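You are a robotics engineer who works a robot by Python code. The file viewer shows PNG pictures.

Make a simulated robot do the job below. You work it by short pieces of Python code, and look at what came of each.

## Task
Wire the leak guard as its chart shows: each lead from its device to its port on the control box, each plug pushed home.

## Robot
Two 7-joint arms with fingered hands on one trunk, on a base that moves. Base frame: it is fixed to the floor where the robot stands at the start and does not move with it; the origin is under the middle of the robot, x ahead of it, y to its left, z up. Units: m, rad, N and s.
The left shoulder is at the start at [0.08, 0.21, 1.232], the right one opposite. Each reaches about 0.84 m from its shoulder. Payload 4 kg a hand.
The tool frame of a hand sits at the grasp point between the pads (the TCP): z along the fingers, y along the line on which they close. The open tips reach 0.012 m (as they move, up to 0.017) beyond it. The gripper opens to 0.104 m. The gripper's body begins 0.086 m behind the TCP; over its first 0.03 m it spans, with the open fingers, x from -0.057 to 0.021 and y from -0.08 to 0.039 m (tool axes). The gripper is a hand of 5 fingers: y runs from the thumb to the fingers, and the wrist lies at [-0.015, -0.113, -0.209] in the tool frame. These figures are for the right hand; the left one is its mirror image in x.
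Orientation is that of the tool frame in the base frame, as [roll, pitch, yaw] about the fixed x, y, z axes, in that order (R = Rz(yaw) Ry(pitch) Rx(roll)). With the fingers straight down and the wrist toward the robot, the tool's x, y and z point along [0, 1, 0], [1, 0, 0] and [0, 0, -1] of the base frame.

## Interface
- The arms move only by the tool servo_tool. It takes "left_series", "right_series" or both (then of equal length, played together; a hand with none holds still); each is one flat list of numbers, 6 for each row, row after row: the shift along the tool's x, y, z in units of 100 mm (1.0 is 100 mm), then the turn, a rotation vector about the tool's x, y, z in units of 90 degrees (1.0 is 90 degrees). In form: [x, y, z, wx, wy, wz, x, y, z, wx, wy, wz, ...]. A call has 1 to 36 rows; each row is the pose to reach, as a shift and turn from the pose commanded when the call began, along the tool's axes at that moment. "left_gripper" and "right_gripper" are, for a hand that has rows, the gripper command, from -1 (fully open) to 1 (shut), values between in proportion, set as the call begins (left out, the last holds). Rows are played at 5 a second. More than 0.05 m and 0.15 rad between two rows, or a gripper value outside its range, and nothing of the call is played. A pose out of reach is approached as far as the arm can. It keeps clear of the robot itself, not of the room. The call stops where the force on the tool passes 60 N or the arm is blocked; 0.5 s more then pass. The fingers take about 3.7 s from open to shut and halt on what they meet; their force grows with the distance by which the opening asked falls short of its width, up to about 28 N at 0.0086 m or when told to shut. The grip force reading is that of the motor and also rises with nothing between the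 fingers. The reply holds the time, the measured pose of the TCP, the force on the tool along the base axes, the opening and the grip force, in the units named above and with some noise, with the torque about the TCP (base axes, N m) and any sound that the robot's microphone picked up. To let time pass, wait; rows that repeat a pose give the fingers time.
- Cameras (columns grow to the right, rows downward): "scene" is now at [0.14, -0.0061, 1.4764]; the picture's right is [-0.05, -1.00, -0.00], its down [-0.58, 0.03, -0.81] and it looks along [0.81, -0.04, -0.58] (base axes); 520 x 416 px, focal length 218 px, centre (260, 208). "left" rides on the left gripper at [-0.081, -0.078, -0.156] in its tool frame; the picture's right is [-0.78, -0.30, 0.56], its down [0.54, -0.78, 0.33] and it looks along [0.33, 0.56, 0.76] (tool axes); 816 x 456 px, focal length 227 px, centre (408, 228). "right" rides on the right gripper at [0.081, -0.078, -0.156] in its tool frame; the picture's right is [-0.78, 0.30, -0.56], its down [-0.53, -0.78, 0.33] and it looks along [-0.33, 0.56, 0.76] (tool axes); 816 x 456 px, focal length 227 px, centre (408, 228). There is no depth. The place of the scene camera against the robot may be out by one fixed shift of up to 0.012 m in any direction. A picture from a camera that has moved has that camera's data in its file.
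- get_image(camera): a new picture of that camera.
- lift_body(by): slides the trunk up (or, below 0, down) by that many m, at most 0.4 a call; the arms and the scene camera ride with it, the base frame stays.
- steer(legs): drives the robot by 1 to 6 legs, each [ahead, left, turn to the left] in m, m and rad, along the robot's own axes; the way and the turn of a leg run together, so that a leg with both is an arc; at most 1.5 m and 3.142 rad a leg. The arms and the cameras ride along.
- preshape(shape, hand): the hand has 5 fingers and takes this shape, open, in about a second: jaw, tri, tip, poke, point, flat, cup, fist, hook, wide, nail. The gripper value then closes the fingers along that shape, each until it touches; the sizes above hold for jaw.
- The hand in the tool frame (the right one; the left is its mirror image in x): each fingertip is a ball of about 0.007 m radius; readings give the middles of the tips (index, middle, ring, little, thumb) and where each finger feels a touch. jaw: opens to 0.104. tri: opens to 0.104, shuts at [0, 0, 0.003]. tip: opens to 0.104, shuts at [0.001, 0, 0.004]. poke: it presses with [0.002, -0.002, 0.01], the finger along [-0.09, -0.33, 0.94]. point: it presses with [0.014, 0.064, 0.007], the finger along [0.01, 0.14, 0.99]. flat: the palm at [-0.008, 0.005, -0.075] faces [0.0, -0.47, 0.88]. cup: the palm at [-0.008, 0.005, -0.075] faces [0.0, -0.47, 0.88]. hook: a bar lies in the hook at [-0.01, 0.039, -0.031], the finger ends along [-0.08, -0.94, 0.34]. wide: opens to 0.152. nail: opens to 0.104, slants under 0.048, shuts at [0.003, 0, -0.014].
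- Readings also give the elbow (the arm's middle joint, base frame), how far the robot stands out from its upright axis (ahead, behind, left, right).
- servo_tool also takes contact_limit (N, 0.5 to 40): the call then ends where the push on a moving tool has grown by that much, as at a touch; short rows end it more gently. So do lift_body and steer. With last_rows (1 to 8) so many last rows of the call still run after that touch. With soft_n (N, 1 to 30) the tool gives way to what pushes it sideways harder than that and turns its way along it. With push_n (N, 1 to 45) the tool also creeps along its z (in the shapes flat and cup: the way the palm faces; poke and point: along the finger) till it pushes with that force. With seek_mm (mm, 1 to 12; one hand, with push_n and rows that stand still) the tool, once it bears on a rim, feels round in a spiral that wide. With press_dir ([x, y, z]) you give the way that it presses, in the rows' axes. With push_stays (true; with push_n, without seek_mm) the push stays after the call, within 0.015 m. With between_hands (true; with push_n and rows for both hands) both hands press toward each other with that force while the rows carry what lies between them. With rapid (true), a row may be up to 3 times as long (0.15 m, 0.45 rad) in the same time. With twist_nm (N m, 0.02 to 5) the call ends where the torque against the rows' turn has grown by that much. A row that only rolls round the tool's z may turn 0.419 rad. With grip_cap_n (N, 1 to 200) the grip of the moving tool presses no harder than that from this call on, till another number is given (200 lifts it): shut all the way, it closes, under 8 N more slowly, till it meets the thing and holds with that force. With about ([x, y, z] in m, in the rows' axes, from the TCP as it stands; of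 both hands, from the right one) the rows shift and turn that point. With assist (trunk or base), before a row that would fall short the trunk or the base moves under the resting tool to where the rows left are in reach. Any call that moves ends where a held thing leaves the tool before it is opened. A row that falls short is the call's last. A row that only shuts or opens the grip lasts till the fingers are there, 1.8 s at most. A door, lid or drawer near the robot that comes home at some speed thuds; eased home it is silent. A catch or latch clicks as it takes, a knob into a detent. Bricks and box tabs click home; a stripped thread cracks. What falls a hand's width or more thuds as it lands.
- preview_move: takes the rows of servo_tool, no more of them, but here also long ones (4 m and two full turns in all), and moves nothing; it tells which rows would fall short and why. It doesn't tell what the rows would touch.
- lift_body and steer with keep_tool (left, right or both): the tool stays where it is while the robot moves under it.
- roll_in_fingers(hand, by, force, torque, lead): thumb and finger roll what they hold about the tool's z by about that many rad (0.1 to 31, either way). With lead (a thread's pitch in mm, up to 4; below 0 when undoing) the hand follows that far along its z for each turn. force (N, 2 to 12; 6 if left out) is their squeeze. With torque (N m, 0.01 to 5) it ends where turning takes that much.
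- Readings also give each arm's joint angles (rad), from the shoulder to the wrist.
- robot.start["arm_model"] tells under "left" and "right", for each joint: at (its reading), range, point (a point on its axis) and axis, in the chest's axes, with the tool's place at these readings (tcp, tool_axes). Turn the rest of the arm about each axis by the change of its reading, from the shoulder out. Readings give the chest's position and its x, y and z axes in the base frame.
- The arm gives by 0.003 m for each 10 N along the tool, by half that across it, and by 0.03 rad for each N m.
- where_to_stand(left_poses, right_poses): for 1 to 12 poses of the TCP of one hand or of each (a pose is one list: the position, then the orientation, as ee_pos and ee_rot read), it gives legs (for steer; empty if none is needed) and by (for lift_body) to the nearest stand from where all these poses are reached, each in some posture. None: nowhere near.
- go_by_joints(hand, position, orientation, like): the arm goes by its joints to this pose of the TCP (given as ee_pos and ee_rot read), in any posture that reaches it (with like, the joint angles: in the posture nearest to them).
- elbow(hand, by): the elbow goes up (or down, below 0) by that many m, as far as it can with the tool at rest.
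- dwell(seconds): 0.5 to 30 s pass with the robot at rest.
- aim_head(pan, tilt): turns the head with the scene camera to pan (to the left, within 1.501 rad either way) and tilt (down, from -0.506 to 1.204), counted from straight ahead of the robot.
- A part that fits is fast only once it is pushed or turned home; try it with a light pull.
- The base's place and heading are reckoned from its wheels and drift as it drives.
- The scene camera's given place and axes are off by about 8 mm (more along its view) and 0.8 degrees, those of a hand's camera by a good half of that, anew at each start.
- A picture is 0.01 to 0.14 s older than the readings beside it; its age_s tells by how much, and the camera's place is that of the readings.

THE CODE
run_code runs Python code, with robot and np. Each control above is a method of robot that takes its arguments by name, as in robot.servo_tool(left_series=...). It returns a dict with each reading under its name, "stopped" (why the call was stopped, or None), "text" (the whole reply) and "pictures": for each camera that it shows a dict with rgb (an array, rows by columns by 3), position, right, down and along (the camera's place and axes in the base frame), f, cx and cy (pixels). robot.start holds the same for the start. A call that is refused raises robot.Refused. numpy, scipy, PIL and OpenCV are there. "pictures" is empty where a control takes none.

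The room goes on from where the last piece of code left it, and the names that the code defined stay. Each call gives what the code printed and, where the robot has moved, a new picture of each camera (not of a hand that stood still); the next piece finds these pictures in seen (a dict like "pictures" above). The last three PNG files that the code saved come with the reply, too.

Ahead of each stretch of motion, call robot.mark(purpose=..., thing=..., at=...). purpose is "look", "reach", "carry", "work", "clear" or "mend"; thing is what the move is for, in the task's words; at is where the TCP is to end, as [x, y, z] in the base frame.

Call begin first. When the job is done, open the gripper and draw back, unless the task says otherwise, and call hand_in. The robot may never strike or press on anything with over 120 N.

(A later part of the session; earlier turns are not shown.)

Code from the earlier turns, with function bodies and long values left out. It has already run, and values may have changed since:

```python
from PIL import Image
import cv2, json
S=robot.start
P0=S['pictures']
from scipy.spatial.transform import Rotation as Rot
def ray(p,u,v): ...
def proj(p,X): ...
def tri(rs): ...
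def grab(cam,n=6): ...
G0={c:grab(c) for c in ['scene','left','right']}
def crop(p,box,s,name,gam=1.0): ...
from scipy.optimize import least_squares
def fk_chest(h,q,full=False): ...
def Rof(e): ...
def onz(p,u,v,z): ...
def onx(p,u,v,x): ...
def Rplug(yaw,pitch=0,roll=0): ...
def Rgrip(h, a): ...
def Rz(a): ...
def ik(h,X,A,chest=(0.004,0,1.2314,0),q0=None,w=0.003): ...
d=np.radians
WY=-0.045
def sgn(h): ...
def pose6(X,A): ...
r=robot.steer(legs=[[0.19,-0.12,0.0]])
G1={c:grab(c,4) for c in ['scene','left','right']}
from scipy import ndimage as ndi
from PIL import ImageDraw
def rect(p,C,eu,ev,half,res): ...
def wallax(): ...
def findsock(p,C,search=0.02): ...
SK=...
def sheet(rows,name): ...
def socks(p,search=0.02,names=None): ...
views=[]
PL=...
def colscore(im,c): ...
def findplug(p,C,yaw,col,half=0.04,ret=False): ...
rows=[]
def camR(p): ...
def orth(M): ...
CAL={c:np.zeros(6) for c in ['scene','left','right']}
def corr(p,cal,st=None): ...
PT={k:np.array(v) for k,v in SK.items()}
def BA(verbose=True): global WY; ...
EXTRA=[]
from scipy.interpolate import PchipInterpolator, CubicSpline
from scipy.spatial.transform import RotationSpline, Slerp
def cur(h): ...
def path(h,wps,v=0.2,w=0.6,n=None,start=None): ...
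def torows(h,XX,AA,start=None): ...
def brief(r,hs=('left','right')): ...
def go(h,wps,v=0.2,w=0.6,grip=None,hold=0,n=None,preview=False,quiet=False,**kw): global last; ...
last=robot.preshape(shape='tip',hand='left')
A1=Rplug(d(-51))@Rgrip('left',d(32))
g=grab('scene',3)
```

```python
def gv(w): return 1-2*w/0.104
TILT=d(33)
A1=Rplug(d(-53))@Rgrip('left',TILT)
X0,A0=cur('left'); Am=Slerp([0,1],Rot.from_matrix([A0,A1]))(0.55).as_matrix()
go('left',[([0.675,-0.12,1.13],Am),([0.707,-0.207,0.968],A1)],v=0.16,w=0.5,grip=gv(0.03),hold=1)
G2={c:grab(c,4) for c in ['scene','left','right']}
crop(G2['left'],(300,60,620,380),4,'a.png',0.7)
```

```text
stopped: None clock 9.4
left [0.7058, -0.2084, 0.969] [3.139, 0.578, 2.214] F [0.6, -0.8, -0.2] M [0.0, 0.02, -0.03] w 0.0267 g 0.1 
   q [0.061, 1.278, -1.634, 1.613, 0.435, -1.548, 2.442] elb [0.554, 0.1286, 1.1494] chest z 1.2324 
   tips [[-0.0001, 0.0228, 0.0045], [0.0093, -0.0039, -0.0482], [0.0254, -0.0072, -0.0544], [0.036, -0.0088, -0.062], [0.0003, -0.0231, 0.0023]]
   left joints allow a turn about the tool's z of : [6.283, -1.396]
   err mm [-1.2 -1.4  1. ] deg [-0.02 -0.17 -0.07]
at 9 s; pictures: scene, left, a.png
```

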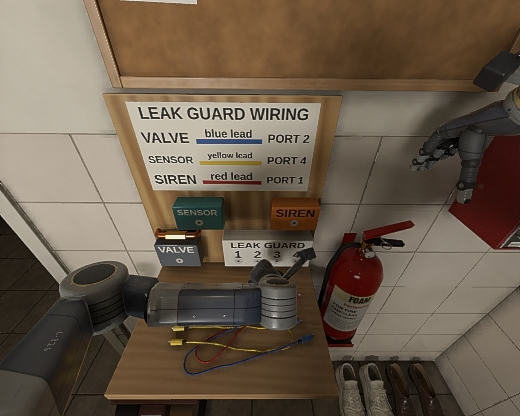

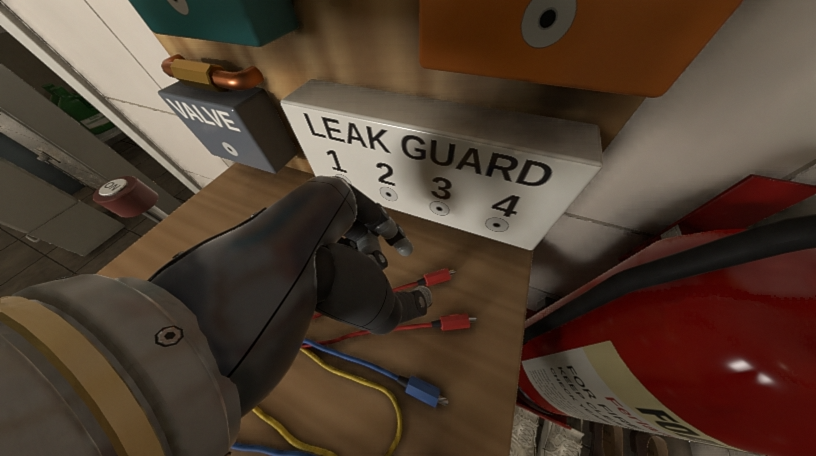

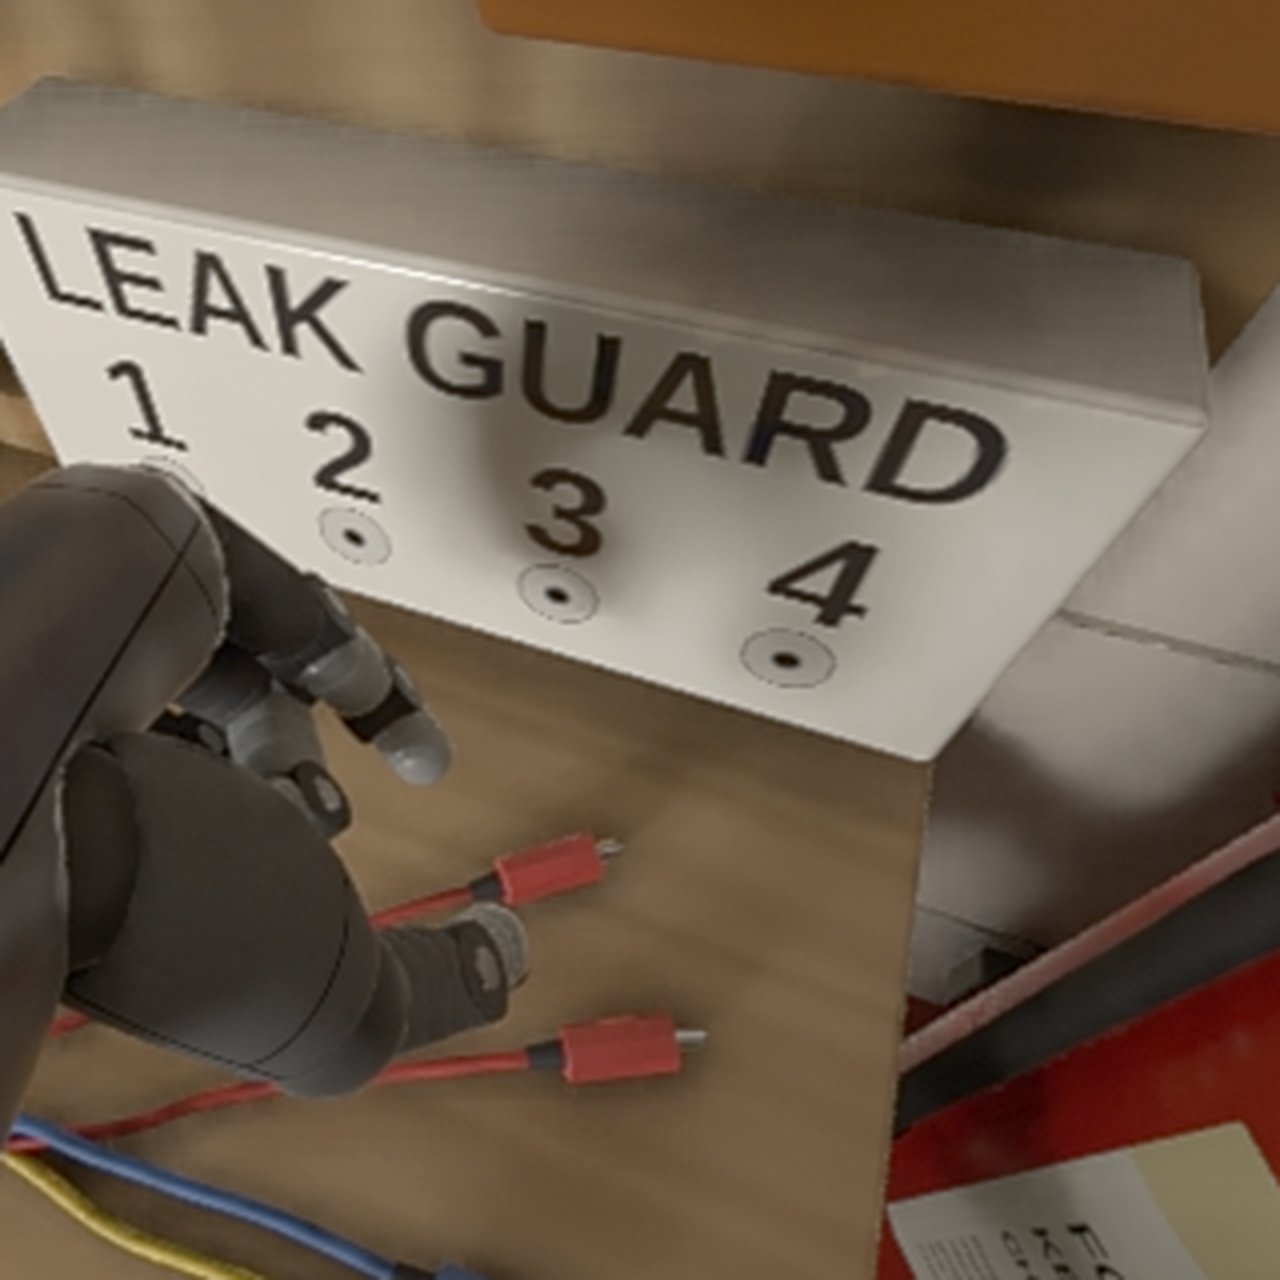

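```python
def C_(p,c): return corr(p,CAL[c])
def addview(p,c,sk,pl,search=0.008):
    q=C_(p,c); o,row=socks(q,search,sk) if sk else ({},[])
    for k in pl:
        u,X,t=findplug(q,PT[k],d(PL[k][1]),k[0],half=0.032); row.append(t)
        if u is not None: o[k]=u
    for k in o: print(c,k,(o[k]-proj(q,PT[k])).round(2),end='; ')
    print()
    views.append(dict(cam=c,p=p,stand=1,obs=o)); return row
rows=[addview(G2['left'],'left',['valve','siren','p2','p3','p4'],['r1','r2','b1']),addview(G2['scene'],'scene',['valve','sensor','siren','p1'],['b2'])]
sheet(rows,'a.png'); BA()
q=C_(G2['left'],'left'); X,A=cur('left')
print(A.T@(G2['left']['position']-X), A.T@camR(G2['left']))
for t in last['left_fingertips']: print((proj(q,X+A@t)-[300,60])*4)
```

```text
left valve [4.69 1.89]; left siren [ 3.28 14.91]; left p2 [4.18 1.76]; left p3 [3.54 1.62]; left p4 [2.52 1.31]; left r1 [3.62 0.56]; left r2 [ 3.87 -1.  ]; left b1 [ 5.71 -3.79]; 
scene valve [0.13 0.04]; scene sensor [0.24 0.04]; scene siren [ 0.22 -0.11]; scene p1 [0.2  0.02]; scene b2 [0.26 0.12]; 
scene 0 rms 0.08 worst b1 [ 0.  -0.1 -0.  -0.7  0.  -0.3]
left 0 rms 0.10 worst b2 [ 0.   0.1  0.2 -0.4 -1.   0.6]
right 0 rms 0.08 worst r2 [-0.1  0.  -0.   0.1  0.2 -0.2]
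scene 1 rms 0.09 worst r1 [ 0.   0.   0.   0.2 -0.2  0.1]
left 1 rms 0.15 worst b2 [ 0.  -0.  -0.3  0.2  0.1 -0.2]
right 1 rms 0.19 worst b1 [ 0.1 -0.1  0.  -0.2 -0.4  0.3]
left 1 rms 0.20 worst b1 [-0.1  0.1  0.1 -0.3  0.3 -0.6]
scene 1 rms 0.06 worst b2 [-0.   0.   0.   0.3  0.   0.2]
cal {'scene': array([ 5.6, -8.5, -6.3,  8.6,  1.5, -6.9]), 'left': array([-3.5,  1. ,  2. ,  1.9,  1.8, -5.3]), 'right': array([ 3.4,  1.2,  4. ,  3.4,  1.7, -0.1])} odo [-0.002   0.0009  0.0015] WY -0.04138931317246283
valve [0.8018 0.0953 0.956 ] [2.2 2.5 3.6]
sensor [0.7985 0.0104 1.1098] [2.1 2.2 3. ]
siren [ 0.7879 -0.2493  1.1087] [2.  1.4 2.8]
p1 [ 0.7944 -0.089   0.9546] [2.1 1.8 3.3]
p2 [ 0.7918 -0.1489  0.9546] [2.1 1.7 3.3]
p3 [ 0.7892 -0.2089  0.9546] [2.1 1.5 3.3]
p4 [ 0.7867 -0.2687  0.9546] [2.1 1.5 3.3]
b1 [ 0.6316 -0.241   0.8945] [2.2 1.8 3.5]
b2 [ 0.5852 -0.266   0.8943] [2.3 1.8 3.5]
r1 [ 0.7392 -0.2245  0.8944] [2.2 1.6 3.5]
r2 [ 0.6981 -0.2548  0.8942] [2.2 1.7 3.5]
[-0.0821 -0.0758 -0.1564] [[-0.7764  0.5335  0.3357]
 [-0.2947 -0.7781  0.5549]
 [ 0.5571  0.3319  0.7612]]
[432.0281 761.0661]
[259.0328 840.1338]
[166.4872 896.178 ]
[ 86.3619 927.6878]
[493.3032 956.7908]
at 9 s; pictures: a.png
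```

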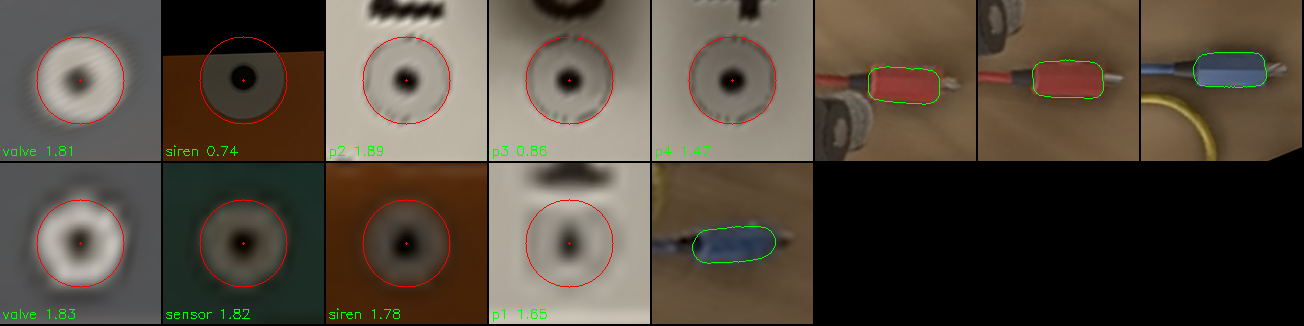

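```python
def overlay(p,box,s,name,circles=(),pts=(),lines=(),gam=0.6):
    im=crop(p,box,s,name,gam); dr=ImageDraw.Draw(im); o=np.array(box[:2])
    for X,rad in circles:
        v=np.array(X)-p['position']; v/=np.linalg.norm(v); a=np.cross(v,[0.3,0.2,1]); a/=np.linalg.norm(a); b=np.cross(v,a)
        for t in np.linspace(0,6.283,40):
            u=(proj(p,X+rad*(a*np.cos(t)+b*np.sin(t)))-o)*s; dr.ellipse([u[0]-1,u[1]-1,u[0]+1,u[1]+1],fill=(0,255,0))
    for X in pts:
        u=(proj(p,X)-o)*s; dr.line([u[0]-5,u[1],u[0]+5,u[1]],fill=(0,255,255)); dr.line([u[0],u[1]-5,u[0],u[1]+5],fill=(0,255,255))
    for Lx in lines:
        u=(proj(p,np.array(Lx))-o)*s; dr.line([tuple(x) for x in u],fill=(0,255,0))
    im.save(name); return im
overlay(q,(370,215,470,325),11,'a.png',circles=[(X+A@last['left_fingertips'][i],0.007) for i in (0,4)])
for h in ['left','right']:
    A_=Rof(S[h+'_ee_rot']); print(h,A_.T@(P0[h]['position']-S[h+'_ee_pos']),Rot.from_matrix(A_.T@camR(P0[h])).as_rotvec())
    A_=Rof(r[h+'_ee_rot']); print(h,A_.T@(G1[h]['position']-r[h+'_ee_pos']),Rot.from_matrix(A_.T@camR(G1[h])).as_rotvec())
    A_=Rof(last[h+'_ee_rot']); print(h,A_.T@(G2[h]['position']-last[h+'_ee_pos']),Rot.from_matrix(A_.T@camR(G2[h])).as_rotvec())
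    for rr in (S,r,last):
        x,a=fk_chest(h,rr[h+'_joint angles']); print('   fk',np.array(rr['chest axes']).T@x+rr['chest position']-rr[h+'_ee_pos'])
print(last['pictures'].keys(), [last['pictures'][c]['position'] for c in last['pictures']], G2['left']['position'],G2['left']['sd'])
```

```text
left [-0.0819 -0.0774 -0.1543] [-0.6744 -0.6724 -2.5037]
left [-0.0805 -0.0771 -0.1566] [-0.6731 -0.6731 -2.5061]
left [-0.0821 -0.0758 -0.1564] [-0.6754 -0.6708 -2.5083]
   fk [-0.0025  0.001   0.0005]
   fk [-0.0015 -0.0007  0.002 ]
   fk [-0.0021 -0.0002  0.0027]
right [ 0.0801 -0.077  -0.1548] [-0.6722  0.6714  2.5085]
right [ 0.0796 -0.0778 -0.1546] [-0.6717  0.6718  2.5087]
right [ 0.0802 -0.0772 -0.1532] [-0.6715  0.6699  2.509 ]
   fk [-0.0028  0.0016  0.0006]
   fk [-0.0032 -0.0008  0.0019]
   fk [-0.0034 -0.0004  0.0005]
dict_keys([]) [] [ 0.6349 -0.2408  1.1447] [0. 0. 0.]
at 9 s; pictures: a.png
```

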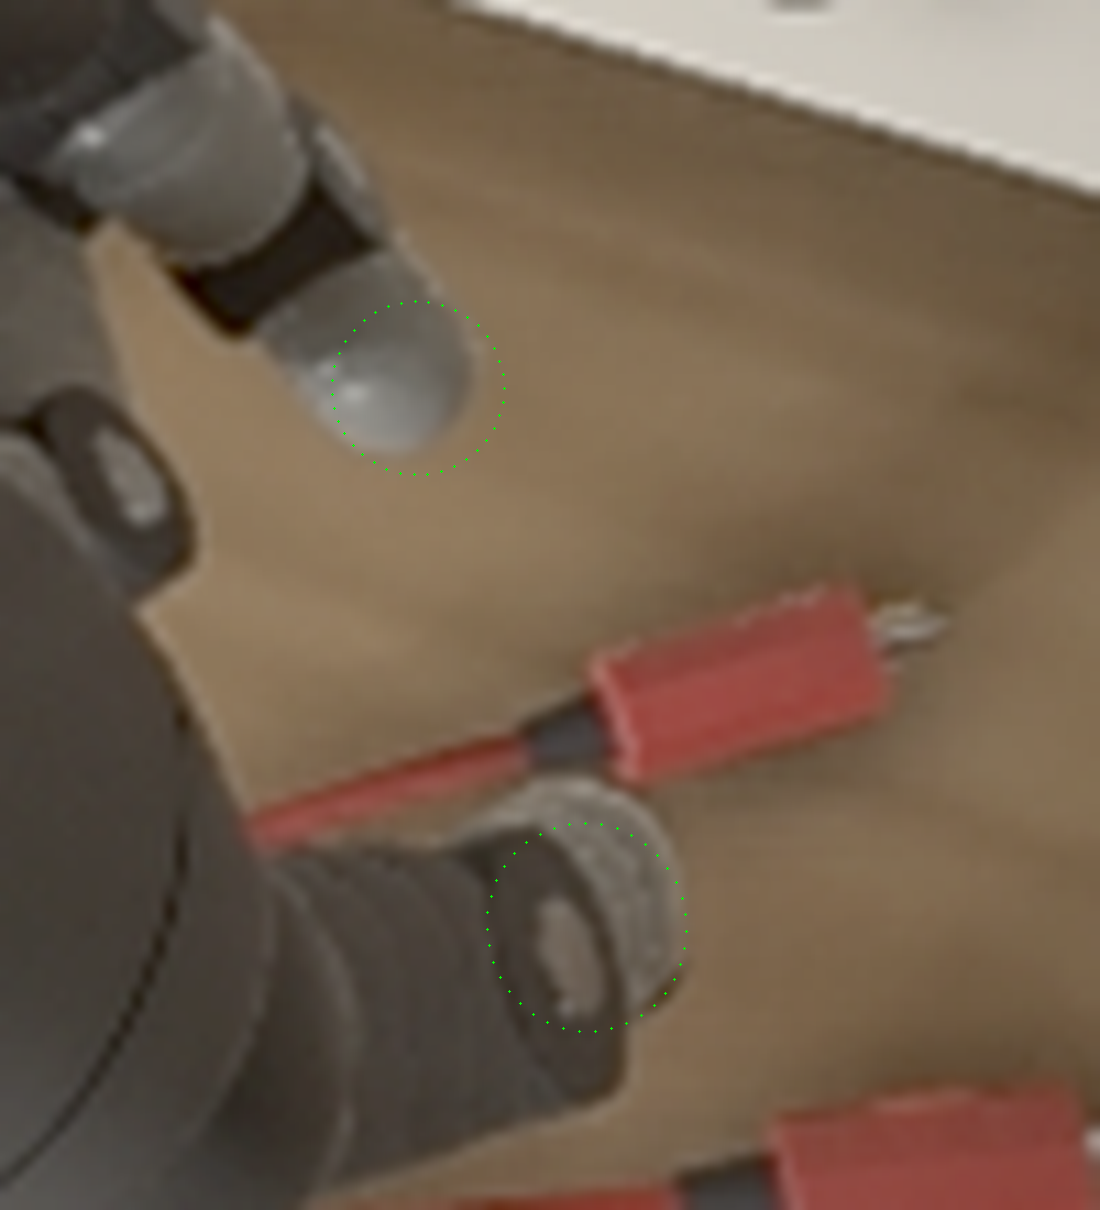

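```python
def darkcen(p,X,rad=0.006):
    eu,ev=wallax(); res=0.0002; im,us,vs=rect(p,X,eu,ev,rad,res); g=im.mean(2); U,V=np.meshgrid(us,vs); m=U**2+V**2<rad**2
    hi=np.percentile(g[m],70); lo=g[m].min(); w=np.clip((hi-g)/(hi-lo)-0.3,0,0.4)*m
    return np.array(X)+eu*(w*U).sum()/w.sum()+ev*(w*V).sum()/w.sum(), 2*np.sqrt(((hi-g)/(hi-lo)>0.5)[m].sum()*res*res/np.pi)
q=views[6]['q']; Xs,dia=darkcen(q,PT['siren'],0.005); print('hole dia',dia); views[6]['obs']['siren']=proj(q,Xs)
HE={'left':[],'right':[]}
def he_add(h,p,rr):
    A_=Rof(rr[h+'_ee_rot']); HE[h].append((A_.T@(p['position']-rr[h+'_ee_pos']),orth(A_.T@camR(p))))
for h in HE:
    for p,rr in ((P0[h],S),(G1[h],r),(G2[h],last)): he_add(h,p,rr)
def he(h): return np.mean([x[0] for x in HE[h]],0),orth(np.mean([x[1] for x in HE[h]],0))
def toolof(h,p):
    t,M=he(h); A=orth(camR(p))@M.T; return p['position']-A@t,A
def camtool(h,cal):
    t,M=he(h); return corr(dict(position=t,right=M[:,0],down=M[:,1],along=M[:,2],f=227.,cx=408.,cy=228.),cal)
TIPOBS=[('left',[-0.0001,0.0228,0.0045],(405.0,248.4),0.8)]
import inspect
def BA(verbose=True):
    global WY
    names=[k for k in PT if any(k in v['obs'] for v in views)]; cams=['scene','left','right']; nv=len(views)
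    x0=np.r_[np.concatenate([CAL[c] for c in cams]),np.zeros(3),np.concatenate([PT[k] for k in names]),np.zeros(6*nv)]
    def un(x):
        return {c:x[6*i:6*i+6] for i,c in enumerate(cams)},x[18:21],{k:x[21+3*i:24+3*i] for i,k in enumerate(names)},x[21+3*len(names):].reshape(-1,6)
    def f(x,rep=False):
        cal,od,P,pv=un(x); res=[]
        for v,e in zip(views,pv):
            st=e.copy()
            if v['stand']==0:
                pp=v['p']['position']; st=st+np.r_[od[0]-od[2]*pp[1],od[1]+od[2]*pp[0],0,0,0,od[2]]
            q=corr(v['p'],cal[v['cam']],st); ks=list(v['obs'])
            if rep: v['q']=q
            if ks:
                X=np.array([P[k] for k in ks]); er=proj(q,X)-np.array([v['obs'][k] for k in ks])
                z=(X-q['position'])@q['along']
                sg=np.array([np.hypot(0.15,0.0002*227/zz) if k in SK else np.hypot(0.3,0.0006*227/zz) for k,zz in zip(ks,z)])
                res.append((er/sg[:,None]).ravel())
                if rep and verbose: print(v['cam'],v['stand'],'rms %.2f'%np.sqrt((er**2).mean()),'worst',ks[np.argmax((er**2).sum(1))],(e*1000).round(1))
            res.append(e/np.array([.0003]*3+[.0008]*3))
        for c in cams: res.append(cal[c]/(np.array([.008,.008,.01,.01,.01,.01]) if c=='scene' else np.array([.003,.003,.004,.006,.006,.006])))
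        res.append(od/np.array([.004,.004,.005]))
        ps=np.array([P[k] for k in ['p1','p2','p3','p4']]); res.append((ps[:,2]-ps[:,2].mean())/0.0002); res.append(np.diff(ps,2,axis=0).ravel()/0.0003)
        al=np.array([P[k] for k in SK]); co=np.polyfit(al[:,1],al[:,0],1); res.append((np.polyval(co,al[:,1])-al[:,0])/0.0005)
        zs=np.array([P[k][2] for k in names if k not in SK]); res.append((zs-zs.mean())/0.001)
        for k,ax,val,sg in EXTRA: res.append([(P[k][ax]-val)/sg])
        for h,t,u,sg in TIPOBS:
            er=proj(camtool(h,cal[h]),t)-u; res.append(er/sg)
            if rep: print('tip',h,er)
        return np.concatenate(res)
    r_=least_squares(f,x0,x_scale=0.001,loss='soft_l1',f_scale=2.0,max_nfev=30); f(r_.x,True)
    cal,od,P,pv=un(r_.x); cov=np.linalg.inv(r_.jac.T@r_.jac); _,_,sP,_=un(np.sqrt(np.diag(cov)))
    CAL.update(cal); PT.update(P)
    for k in SK: SK[k]=P[k]
    al=np.array([P[k] for k in SK]); WY=-np.arctan(np.polyfit(al[:,1],al[:,0],1)[0])
    print('cal',{c:(cal[c]*1000).round(1) for c in cal},'odo',od,'WY',WY)
    for k in P: print(k,P[k],(sP[k]*1000).round(1))
BA()
q=views[6]['q']
tip=onz(q,370+948/11,215+620/11,PT['r1'][2]); bk=onz(q,370+528/11,215+748/11,PT['r1'][2]); print(tip,bk,np.degrees(np.arctan2(*(tip-bk)[[1,0]])),np.linalg.norm(tip-bk),np.linalg.norm(tip-PT['r1']))
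```

```text
hole dia 0.006532915852781411
scene 0 rms 0.08 worst b1 [-0.  -0.1 -0.  -0.4  0.2 -0.3]
left 0 rms 0.10 worst b1 [ 0.1  0.1  0.1 -0.2 -0.6  0.4]
right 0 rms 0.08 worst b2 [-0.1  0.  -0.1  0.2  0.4 -0.1]
scene 1 rms 0.10 worst r2 [ 0.   0.   0.   0.1 -0.2  0.1]
left 1 rms 0.16 worst b2 [ 0.  -0.1 -0.1 -0.   0.1 -0.2]
right 1 rms 0.21 worst b1 [ 0.1 -0.1  0.  -0.2 -0.4  0.2]
left 1 rms 0.28 worst b1 [-0.1  0.1 -0.   0.1  0.2 -0.2]
scene 1 rms 0.05 worst b2 [-0.   0.   0.   0.2 -0.   0.2]
tip left [0.6917 0.3385]
cal {'scene': array([ 7.4, -8.7, -6. ,  8.4,  1.1, -9.8]), 'left': array([-1.7,  1.4,  1.1,  2.3,  1.6, -8.5]), 'right': array([ 3.8,  1.4,  3.9,  4.1,  3. , -2.9])} odo [-0.0017 -0.0002  0.0017] WY -0.03932083372455614
valve [0.8003 0.0928 0.9567] [1.8 1.5 3.1]
sensor [0.797  0.0083 1.1104] [1.8 1.4 2.7]
siren [ 0.7869 -0.2507  1.11  ] [1.7 0.9 2.6]
p1 [ 0.7932 -0.0911  0.9559] [1.7 1.2 2.9]
p2 [ 0.7908 -0.1509  0.9559] [1.7 1.1 2.9]
p3 [ 0.7884 -0.2107  0.9559] [1.7 1.  2.9]
p4 [ 0.786  -0.2704  0.9559] [1.7 0.9 2.9]
b1 [ 0.6314 -0.2432  0.8961] [1.6 1.1 3.1]
b2 [ 0.5851 -0.2682  0.8959] [1.5 1.2 3.1]
r1 [ 0.7386 -0.2265  0.896 ] [1.7 1.  3.1]
r2 [ 0.6977 -0.2568  0.8958] [1.6 1.  3.1]
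[ 0.7531 -0.2454  0.896 ] [ 0.7251 -0.208   0.896 ] -53.11105141633114 0.046691706823130744 0.023794249418503593
at 9 s; pictures: none, as the robot has not moved
```

```python
PIC={}
def cur(h):
    # tool pose from the hand camera's place, which is steadier than the single TCP reading
    key=(h,last.get('clock'))
    if key not in PIC:
        p=robot.get_image(camera=h)['pictures'][h]; he_add(h,p,last); PIC[key]={k:p[k] for k in ('position','right','down','along')}
    return toolof(h,PIC[key])
MID=np.array([0,0,0.0035])
Xg=PT['r1']-A1@MID
robot.mark(purpose="reach",thing="red lead's plug",at=Xg.tolist())
go('left',[(Xg+[0,0,0.016],A1)],v=0.08,quiet=True)
go('left',[(Xg+[0,0,-0.004],A1)],v=0.008,contact_limit=2.5)
print(cur('left')[0]-Xg)
g=grab('left',3); q=C_(g,'left'); X,A=cur('left')
overlay(q,(360,210,470,330),10,'a.png',circles=[(X+A@last['left_fingertips'][i],0.007) for i in (0,4)],pts=[PT['r1'],X+A@MID])
```

```text
err mm [-1.5  0.5 -1.9] deg [ 0.01 -0.03 -0.1 ]
stopped: None clock 14.2
left [0.7391, -0.2243, 0.8959] [3.141, 0.575, 2.214] F [-0.4, -0.2, 0.0] M [0.01, 0.01, -0.01] w 0.0267 g 0.0 
   q [-0.014, 1.166, -1.689, 1.353, 0.335, -1.349, 2.459] elb [0.5459, 0.1042, 1.1164] chest z 1.2324 
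   tips [[-0.0001, 0.0228, 0.0045], [0.0093, -0.0039, -0.0482], [0.0254, -0.0072, -0.0544], [0.036, -0.0088, -0.062], [0.0003, -0.0231, 0.0023]]
   left joints allow a turn about the tool's z of : [6.283, -1.571]
   err mm [1.7 0.7 1.6] deg [-0.04 -0.03 -0.04]
[ 0.0017  0.0007 -0.0024]
at 14 s; pictures: scene, left, a.png
```

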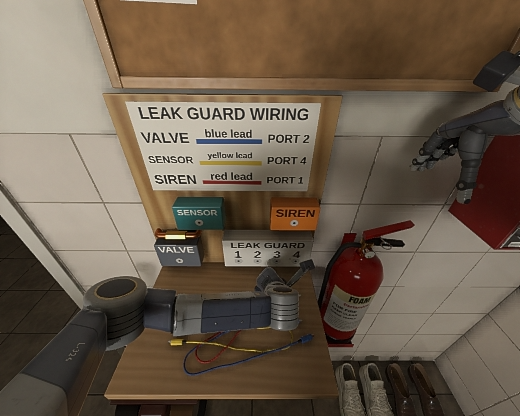

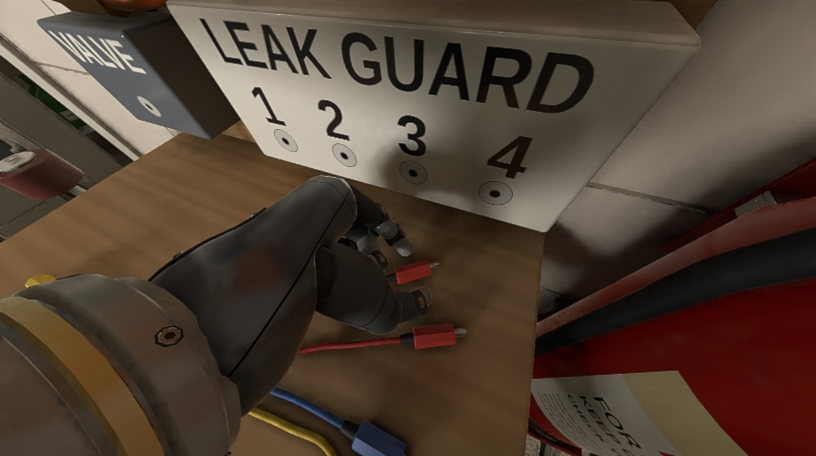

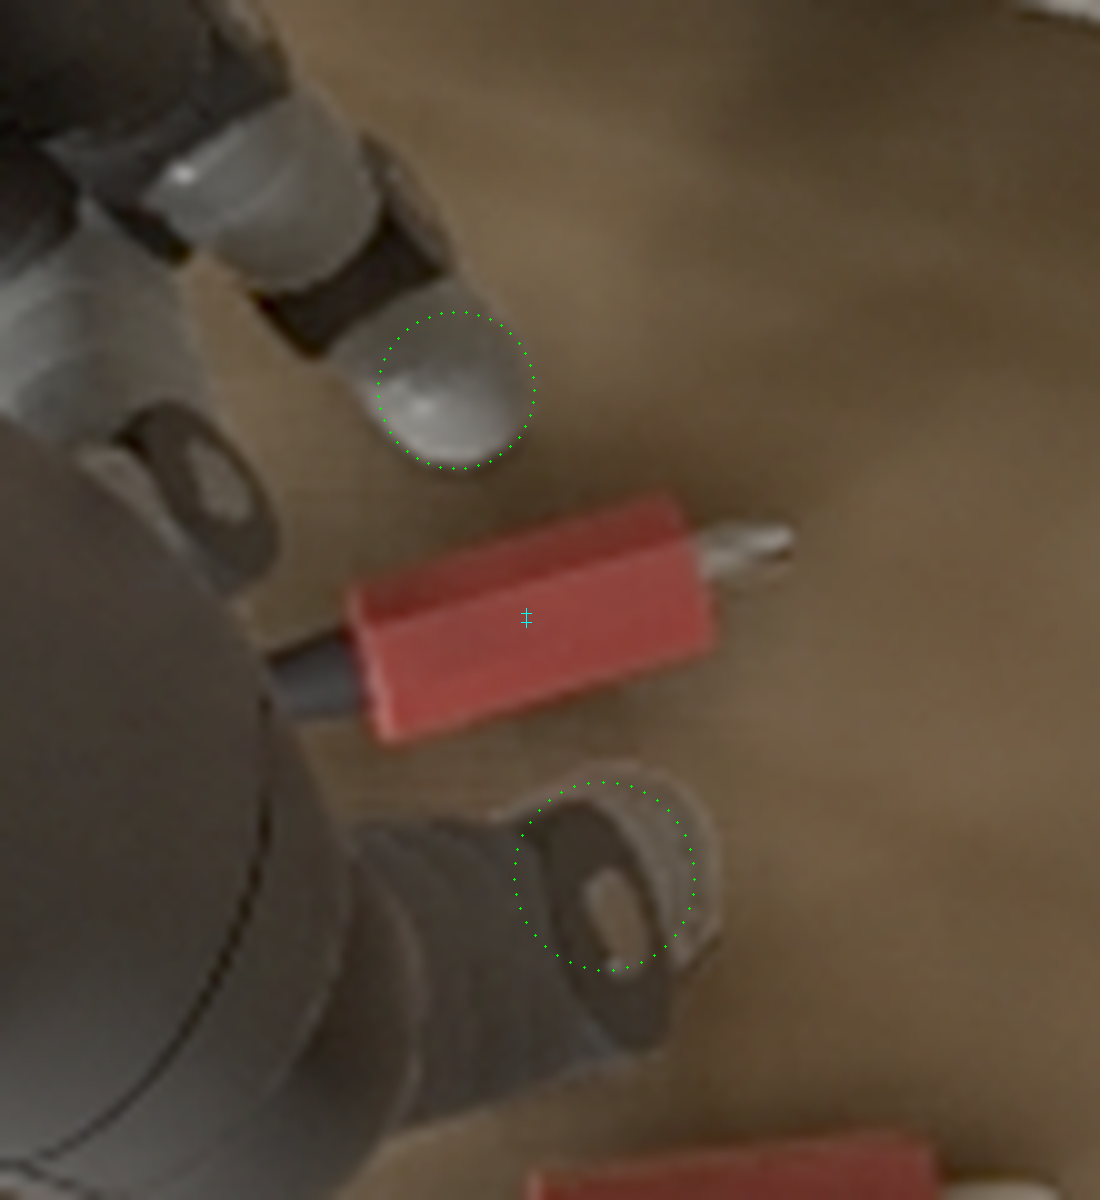

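```python
rows=[addview(g,'left',['valve','p1','p2','p3','p4'],['r1','r2'],search=0.004)]
sheet(rows,'a.png'); BA(False)
X,A=cur('left'); print(X+A@MID)
go('left',[(X+[0,0,-0.007],A)],v=0.005,contact_limit=2.0)
X,A=cur('left'); print(X+A@MID)
```

```text
left valve [1.03 0.58]; left p1 [0.28 0.25]; left p2 [0.19 0.23]; left p3 [-0.21  0.15]; left p4 [-0.78  0.11]; left r1 [ 0.44 -0.57]; left r2 [ 0.03 -1.04]; 
tip left [0.7494 0.25  ]
cal {'scene': array([  7.3,  -8.1,  -6.1,   8.5,   0.5, -10. ]), 'left': array([-1.7,  1.8,  1.5,  2.3,  1.3, -8.8]), 'right': array([ 3.7,  1.4,  4.4,  4.5,  2.9, -3.2])} odo [-0.0022 -0.0002  0.0019] WY -0.039174227539048596
valve [0.8007 0.0937 0.9554] [1.8 1.4 2.9]
sensor [0.7973 0.0089 1.1095] [1.7 1.3 2.6]
siren [ 0.7872 -0.2505  1.1091] [1.7 0.9 2.5]
p1 [ 0.7935 -0.0906  0.9548] [1.6 1.1 2.7]
p2 [ 0.7911 -0.1505  0.9548] [1.6 1.  2.7]
p3 [ 0.7888 -0.2104  0.9548] [1.6 1.  2.7]
p4 [ 0.7864 -0.2701  0.9548] [1.7 0.9 2.7]
b1 [ 0.6315 -0.243   0.8948] [1.5 1.1 2.9]
b2 [ 0.5852 -0.268   0.8945] [1.5 1.2 2.9]
r1 [ 0.7391 -0.2263  0.8947] [1.6 1.  2.9]
r2 [ 0.6981 -0.2567  0.8945] [1.6 1.  2.9]
[ 0.7404 -0.2258  0.8937]
stopped: stopped in row 9 (left hand): the force on the tool changed by as much as was asked; the commanded pose now lies on the row's line, as far along as the tool got clock 16.4
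left [0.7388, -0.2248, 0.8923] [3.141, 0.575, 2.214] F [0.2, -0.4, 0.6] M [-0.04, 0.02, 0.03] w 0.0276 g 0.0 
   q [-0.016, 1.166, -1.703, 1.346, 0.337, -1.339, 2.47] elb [0.5459, 0.1042, 1.1164] chest z 1.2323 
   tips [[-0.0001, 0.0228, 0.0045], [0.0093, -0.0039, -0.0482], [0.0254, -0.0072, -0.0544], [0.036, -0.0088, -0.062], [0.0003, -0.0231, 0.0023]]
   left joints allow a turn about the tool's z of : [1.745, -1.571]
   stopped in row 9 (left hand) : the force on the tool changed by as much as was asked; the commanded pose now lies on the row's line, as far along as the tool got
   err mm [-0.8 -0.6  2.2] deg [ 0.02  0.11 -0.07]
[ 0.7396 -0.2263  0.8889]
at 16 s; pictures: scene, left, a.png
```

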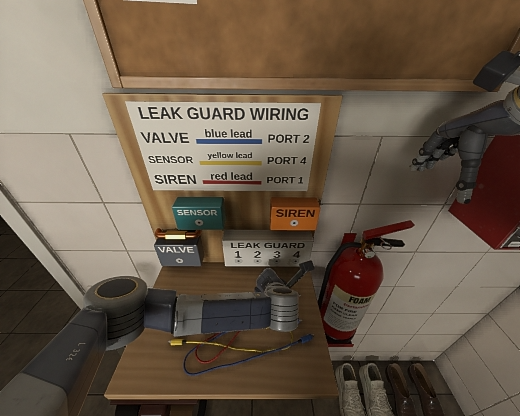

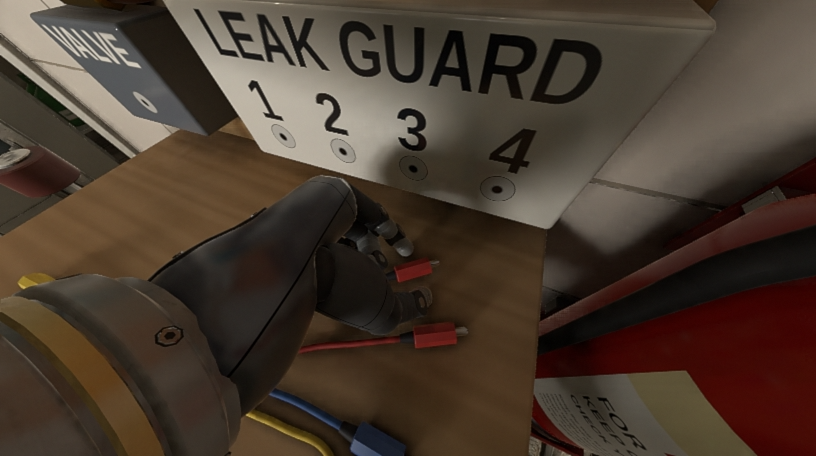

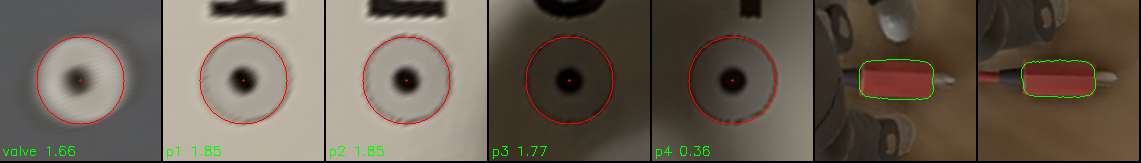

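```python
print(last['text'])
G3={c:grab(c,4) for c in ['left','right']}
X,A=cur('left'); cs=[(X+A@last['left_fingertips'][i],0.007) for i in (0,4)]
overlay(C_(G3['left'],'left'),(360,210,470,330),8,'a.png',circles=cs,pts=[PT['r1'],X+A@MID])
qr=C_(G3['right'],'right'); u=proj(qr,PT['r1']).astype(int)
overlay(qr,(u[0]-50,u[1]-45,u[0]+50,u[1]+45),10,'b.png',circles=cs,pts=[PT['r1'],X+A@MID])
```

```text
clock: 16.4
left_ee_pos: [0.7388, -0.2248, 0.8923]
left_ee_rot: [3.141, 0.575, 2.214]
left_force: [0.2, -0.4, 0.6]
left_moment: [-0.04, 0.02, 0.03]
left_width: 0.0276
left_grip_force: 0.0
left_shape: tip
left_fingertips: [[-0.0001, 0.0228, 0.0045], [0.0093, -0.0039, -0.0482], [0.0254, -0.0072, -0.0544], [0.036, -0.0088, -0.062], [0.0003, -0.0231, 0.0023]]
left_joint angles: [-0.016, 1.166, -1.703, 1.346, 0.337, -1.339, 2.47]
left_elbow: [0.5459, 0.1042, 1.1164]
right_ee_pos: [0.6682, -0.4696, 1.2998]
right_ee_rot: [-3.141, -0.001, 1.572]
right_force: [-0.3, -0.4, 0.5]
right_moment: [-0.02, -0.01, 0.0]
right_width: 0.1038
right_grip_force: 0.0
right_shape: jaw
right_fingertips: [[0.006, 0.0579, 0.0037], [-0.011, 0.0589, 0.0039], [-0.0284, 0.0592, -0.0006], [-0.042, 0.0572, -0.0199], [0.0001, -0.0595, 0.0018]]
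right_joint angles: [0.958, 1.691, -0.536, 1.443, 1.227, -2.016, 0.307]
right_elbow: [0.4334, -0.5844, 1.2499]
left joints allow a turn about the tool's z of: [1.745, -1.571]
trunk travel left (down, up): [-0.607, 0.233]
robot x, y, heading: [0.1888, -0.1239, 0.001]
stands out: [0.584, 0.27, 0.284, 0.533]
chest position: [0.1926, -0.1238, 1.2323]
chest axes: [[1.0, 0.0003, -0.0028], [-0.0003, 1.0, 0.0013], [0.0028, -0.0013, 1.0]]
head pan, tilt: [-0.047, 0.621]
stopped in row 9 (left hand): the force on the tool changed by as much as was asked; the commanded pose now lies on the row's line, as far along as the tool got
at 16 s; pictures: a.png, b.png
```

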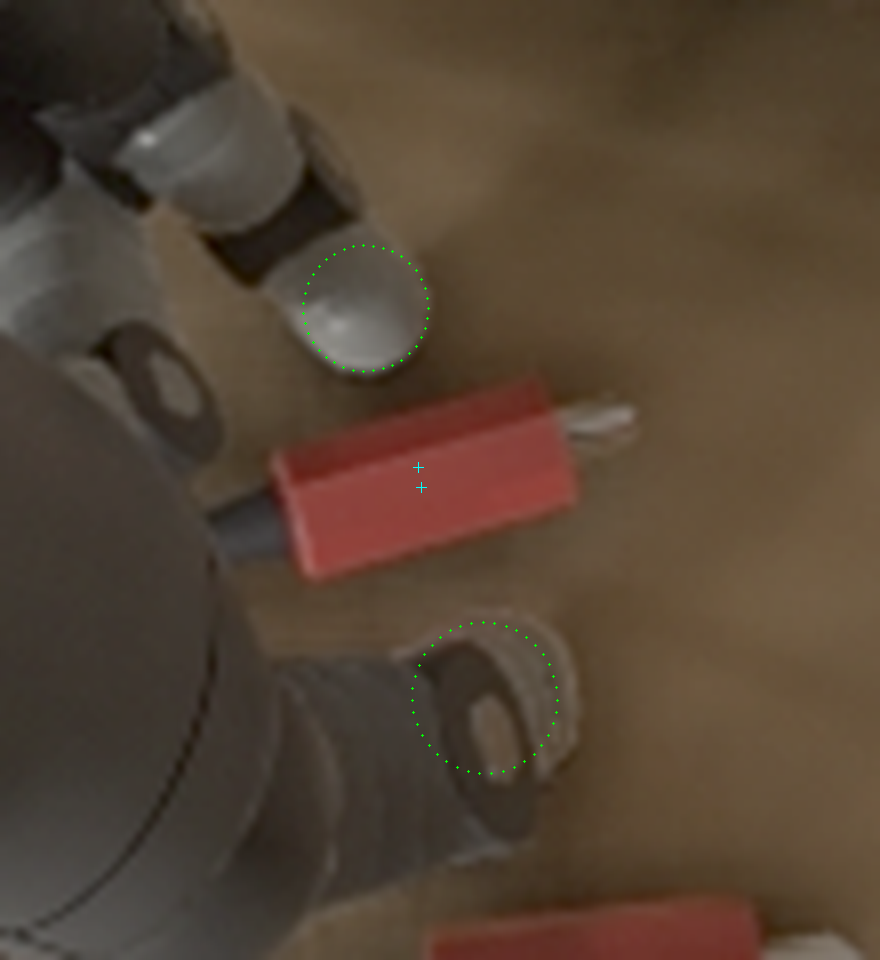

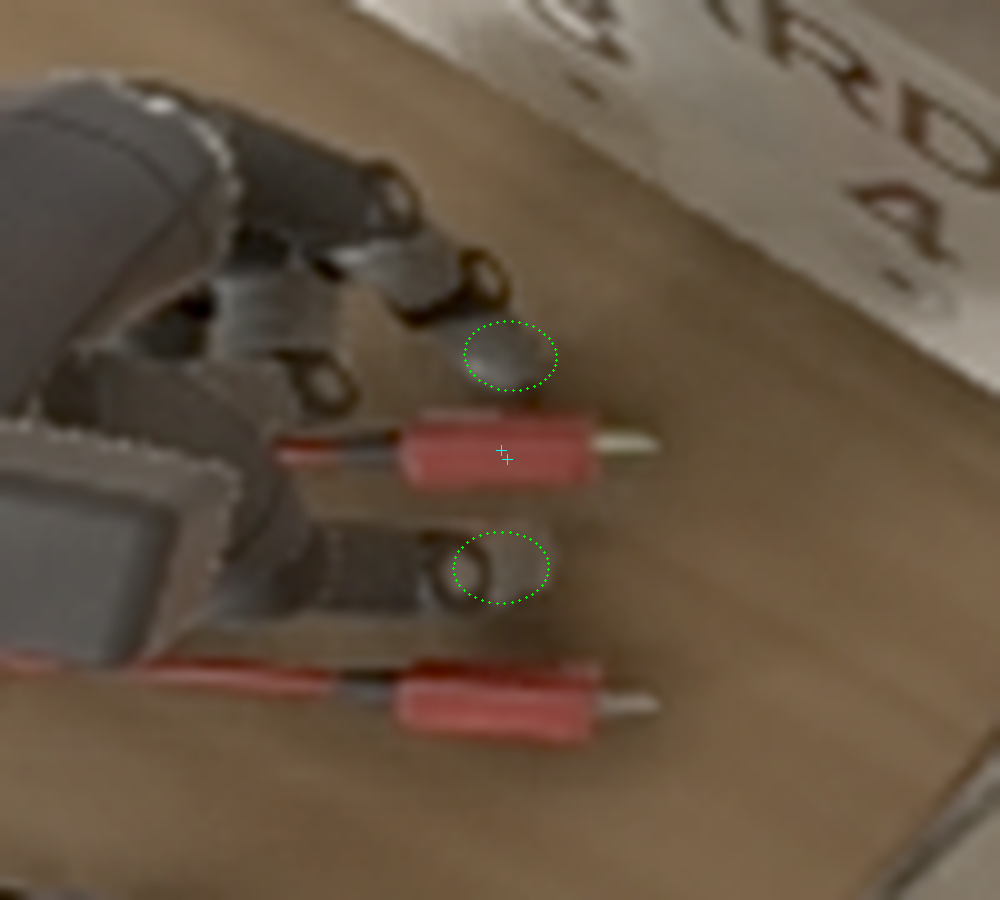

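```python
def still(h,n=2,grip=None,**kw):
    global last
    a={h+'_series':[0.0]*6*n}
    if grip is not None: a[h+'_gripper']=float(grip)
    last=robot.servo_tool(**a,**kw); brief(last,h); return last
ZT=cur('left')[0][2]
still('left',2,grip=1.0)
g=grab('left',3); X,A=cur('left'); cs=[(X+A@last['left_fingertips'][i],0.007) for i in (0,4)]
overlay(C_(g,'left'),(360,210,470,330),8,'a.png',circles=cs,pts=[X+A@MID])
```

```text
stopped: None clock 18.1
left [0.7385, -0.2247, 0.8924] [3.141, 0.575, 2.214] F [-0.6, -0.8, 0.3] M [0.0, 0.06, 0.03] w 0.0046 g 12.6 
   q [-0.016, 1.166, -1.703, 1.346, 0.337, -1.34, 2.47] elb [0.5459, 0.1042, 1.1164] chest z 1.2323 
   tips [[-0.0039, 0.0082, 0.0043], [0.0089, -0.0035, -0.0549], [0.0247, -0.0068, -0.0619], [0.0359, -0.0068, -0.0682], [0.0001, -0.012, 0.0025]]
   left_mean force : [-0.19, 0.1, 0.7]
   left_touch : [[-0.0038, 0.0048, 0.0058], None, None, None, [0.0002, -0.0076, 0.0049]]
   right_mean force : [0.04, -0.09, 0.0]
   left joints allow a turn about the tool's z of : [1.745, -1.571]
at 18 s; pictures: scene, left, a.png
```

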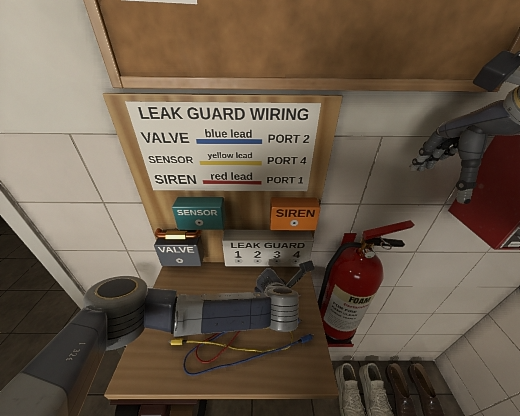

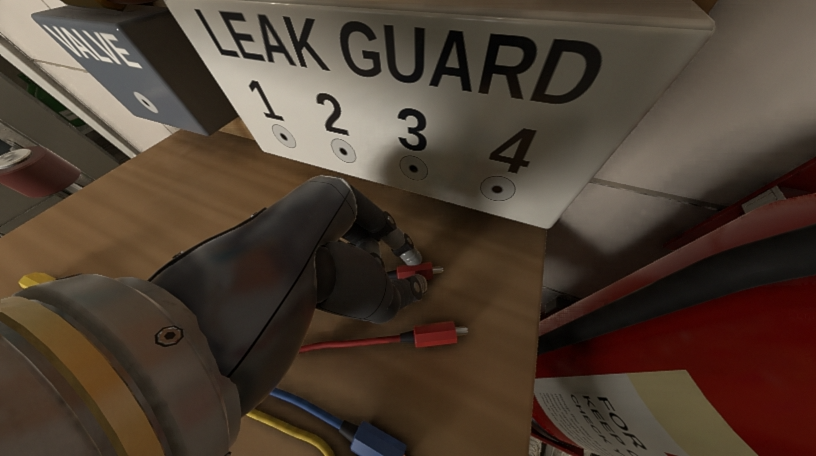

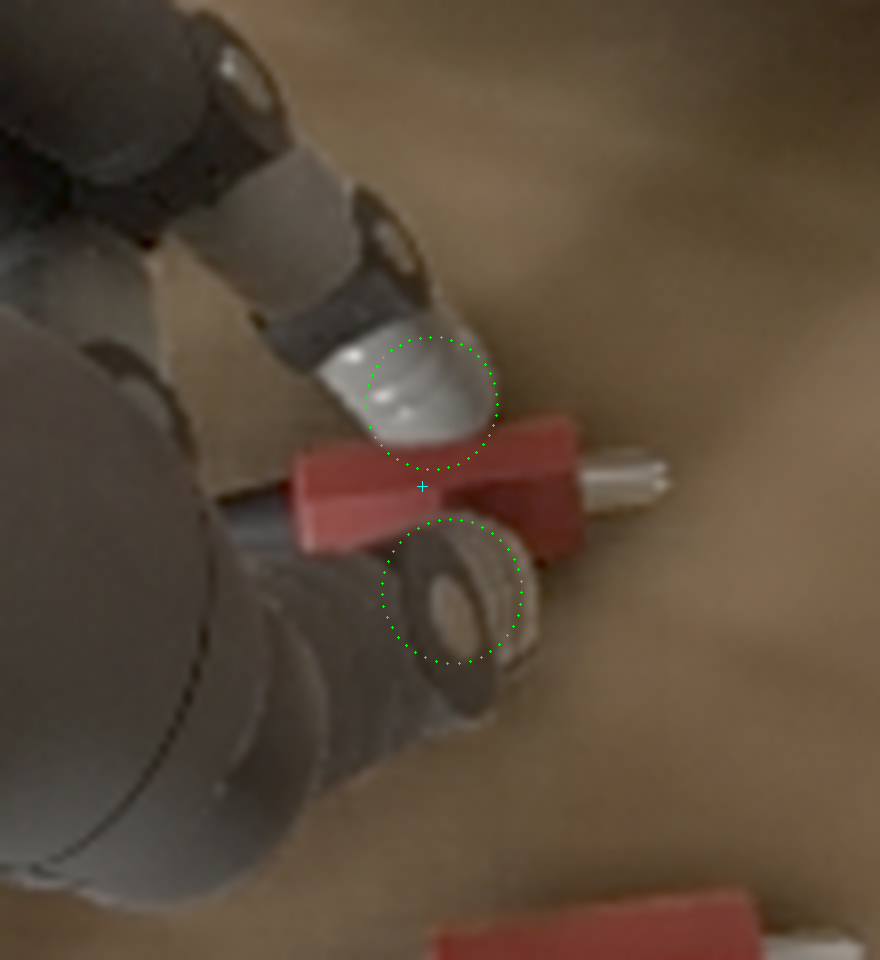

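```python
G4={'left':grab('left',6),'right':grab('right',6)}
def tiles(lst,name):
    ims=[crop(p,b,s,'/tmp/t.png',0.6) for p,b,s in lst]; W=1300; x=y=0; hh=0; pos=[]
    for im in ims:
        if x+im.width>W: x=0;y+=hh;hh=0
        pos.append((x,y)); x+=im.width+4; hh=max(hh,im.height+4)
    o=Image.new('RGB',(W,y+hh))
    for im,p in zip(ims,pos): o.paste(im,p)
    o.save(name)
tiles([(G4['left'],(395,312,475,357),8),(G4['left'],(335,411,415,456),8),(G2['left'],(385,365,465,415),8),(G4['left'],(5,262,85,312),8),(G4['right'],(170,195,250,260),8),(G4['left'],(380,240,460,305),8)],'a.png')
```

```text
at 18 s; pictures: t.png, a.png
```

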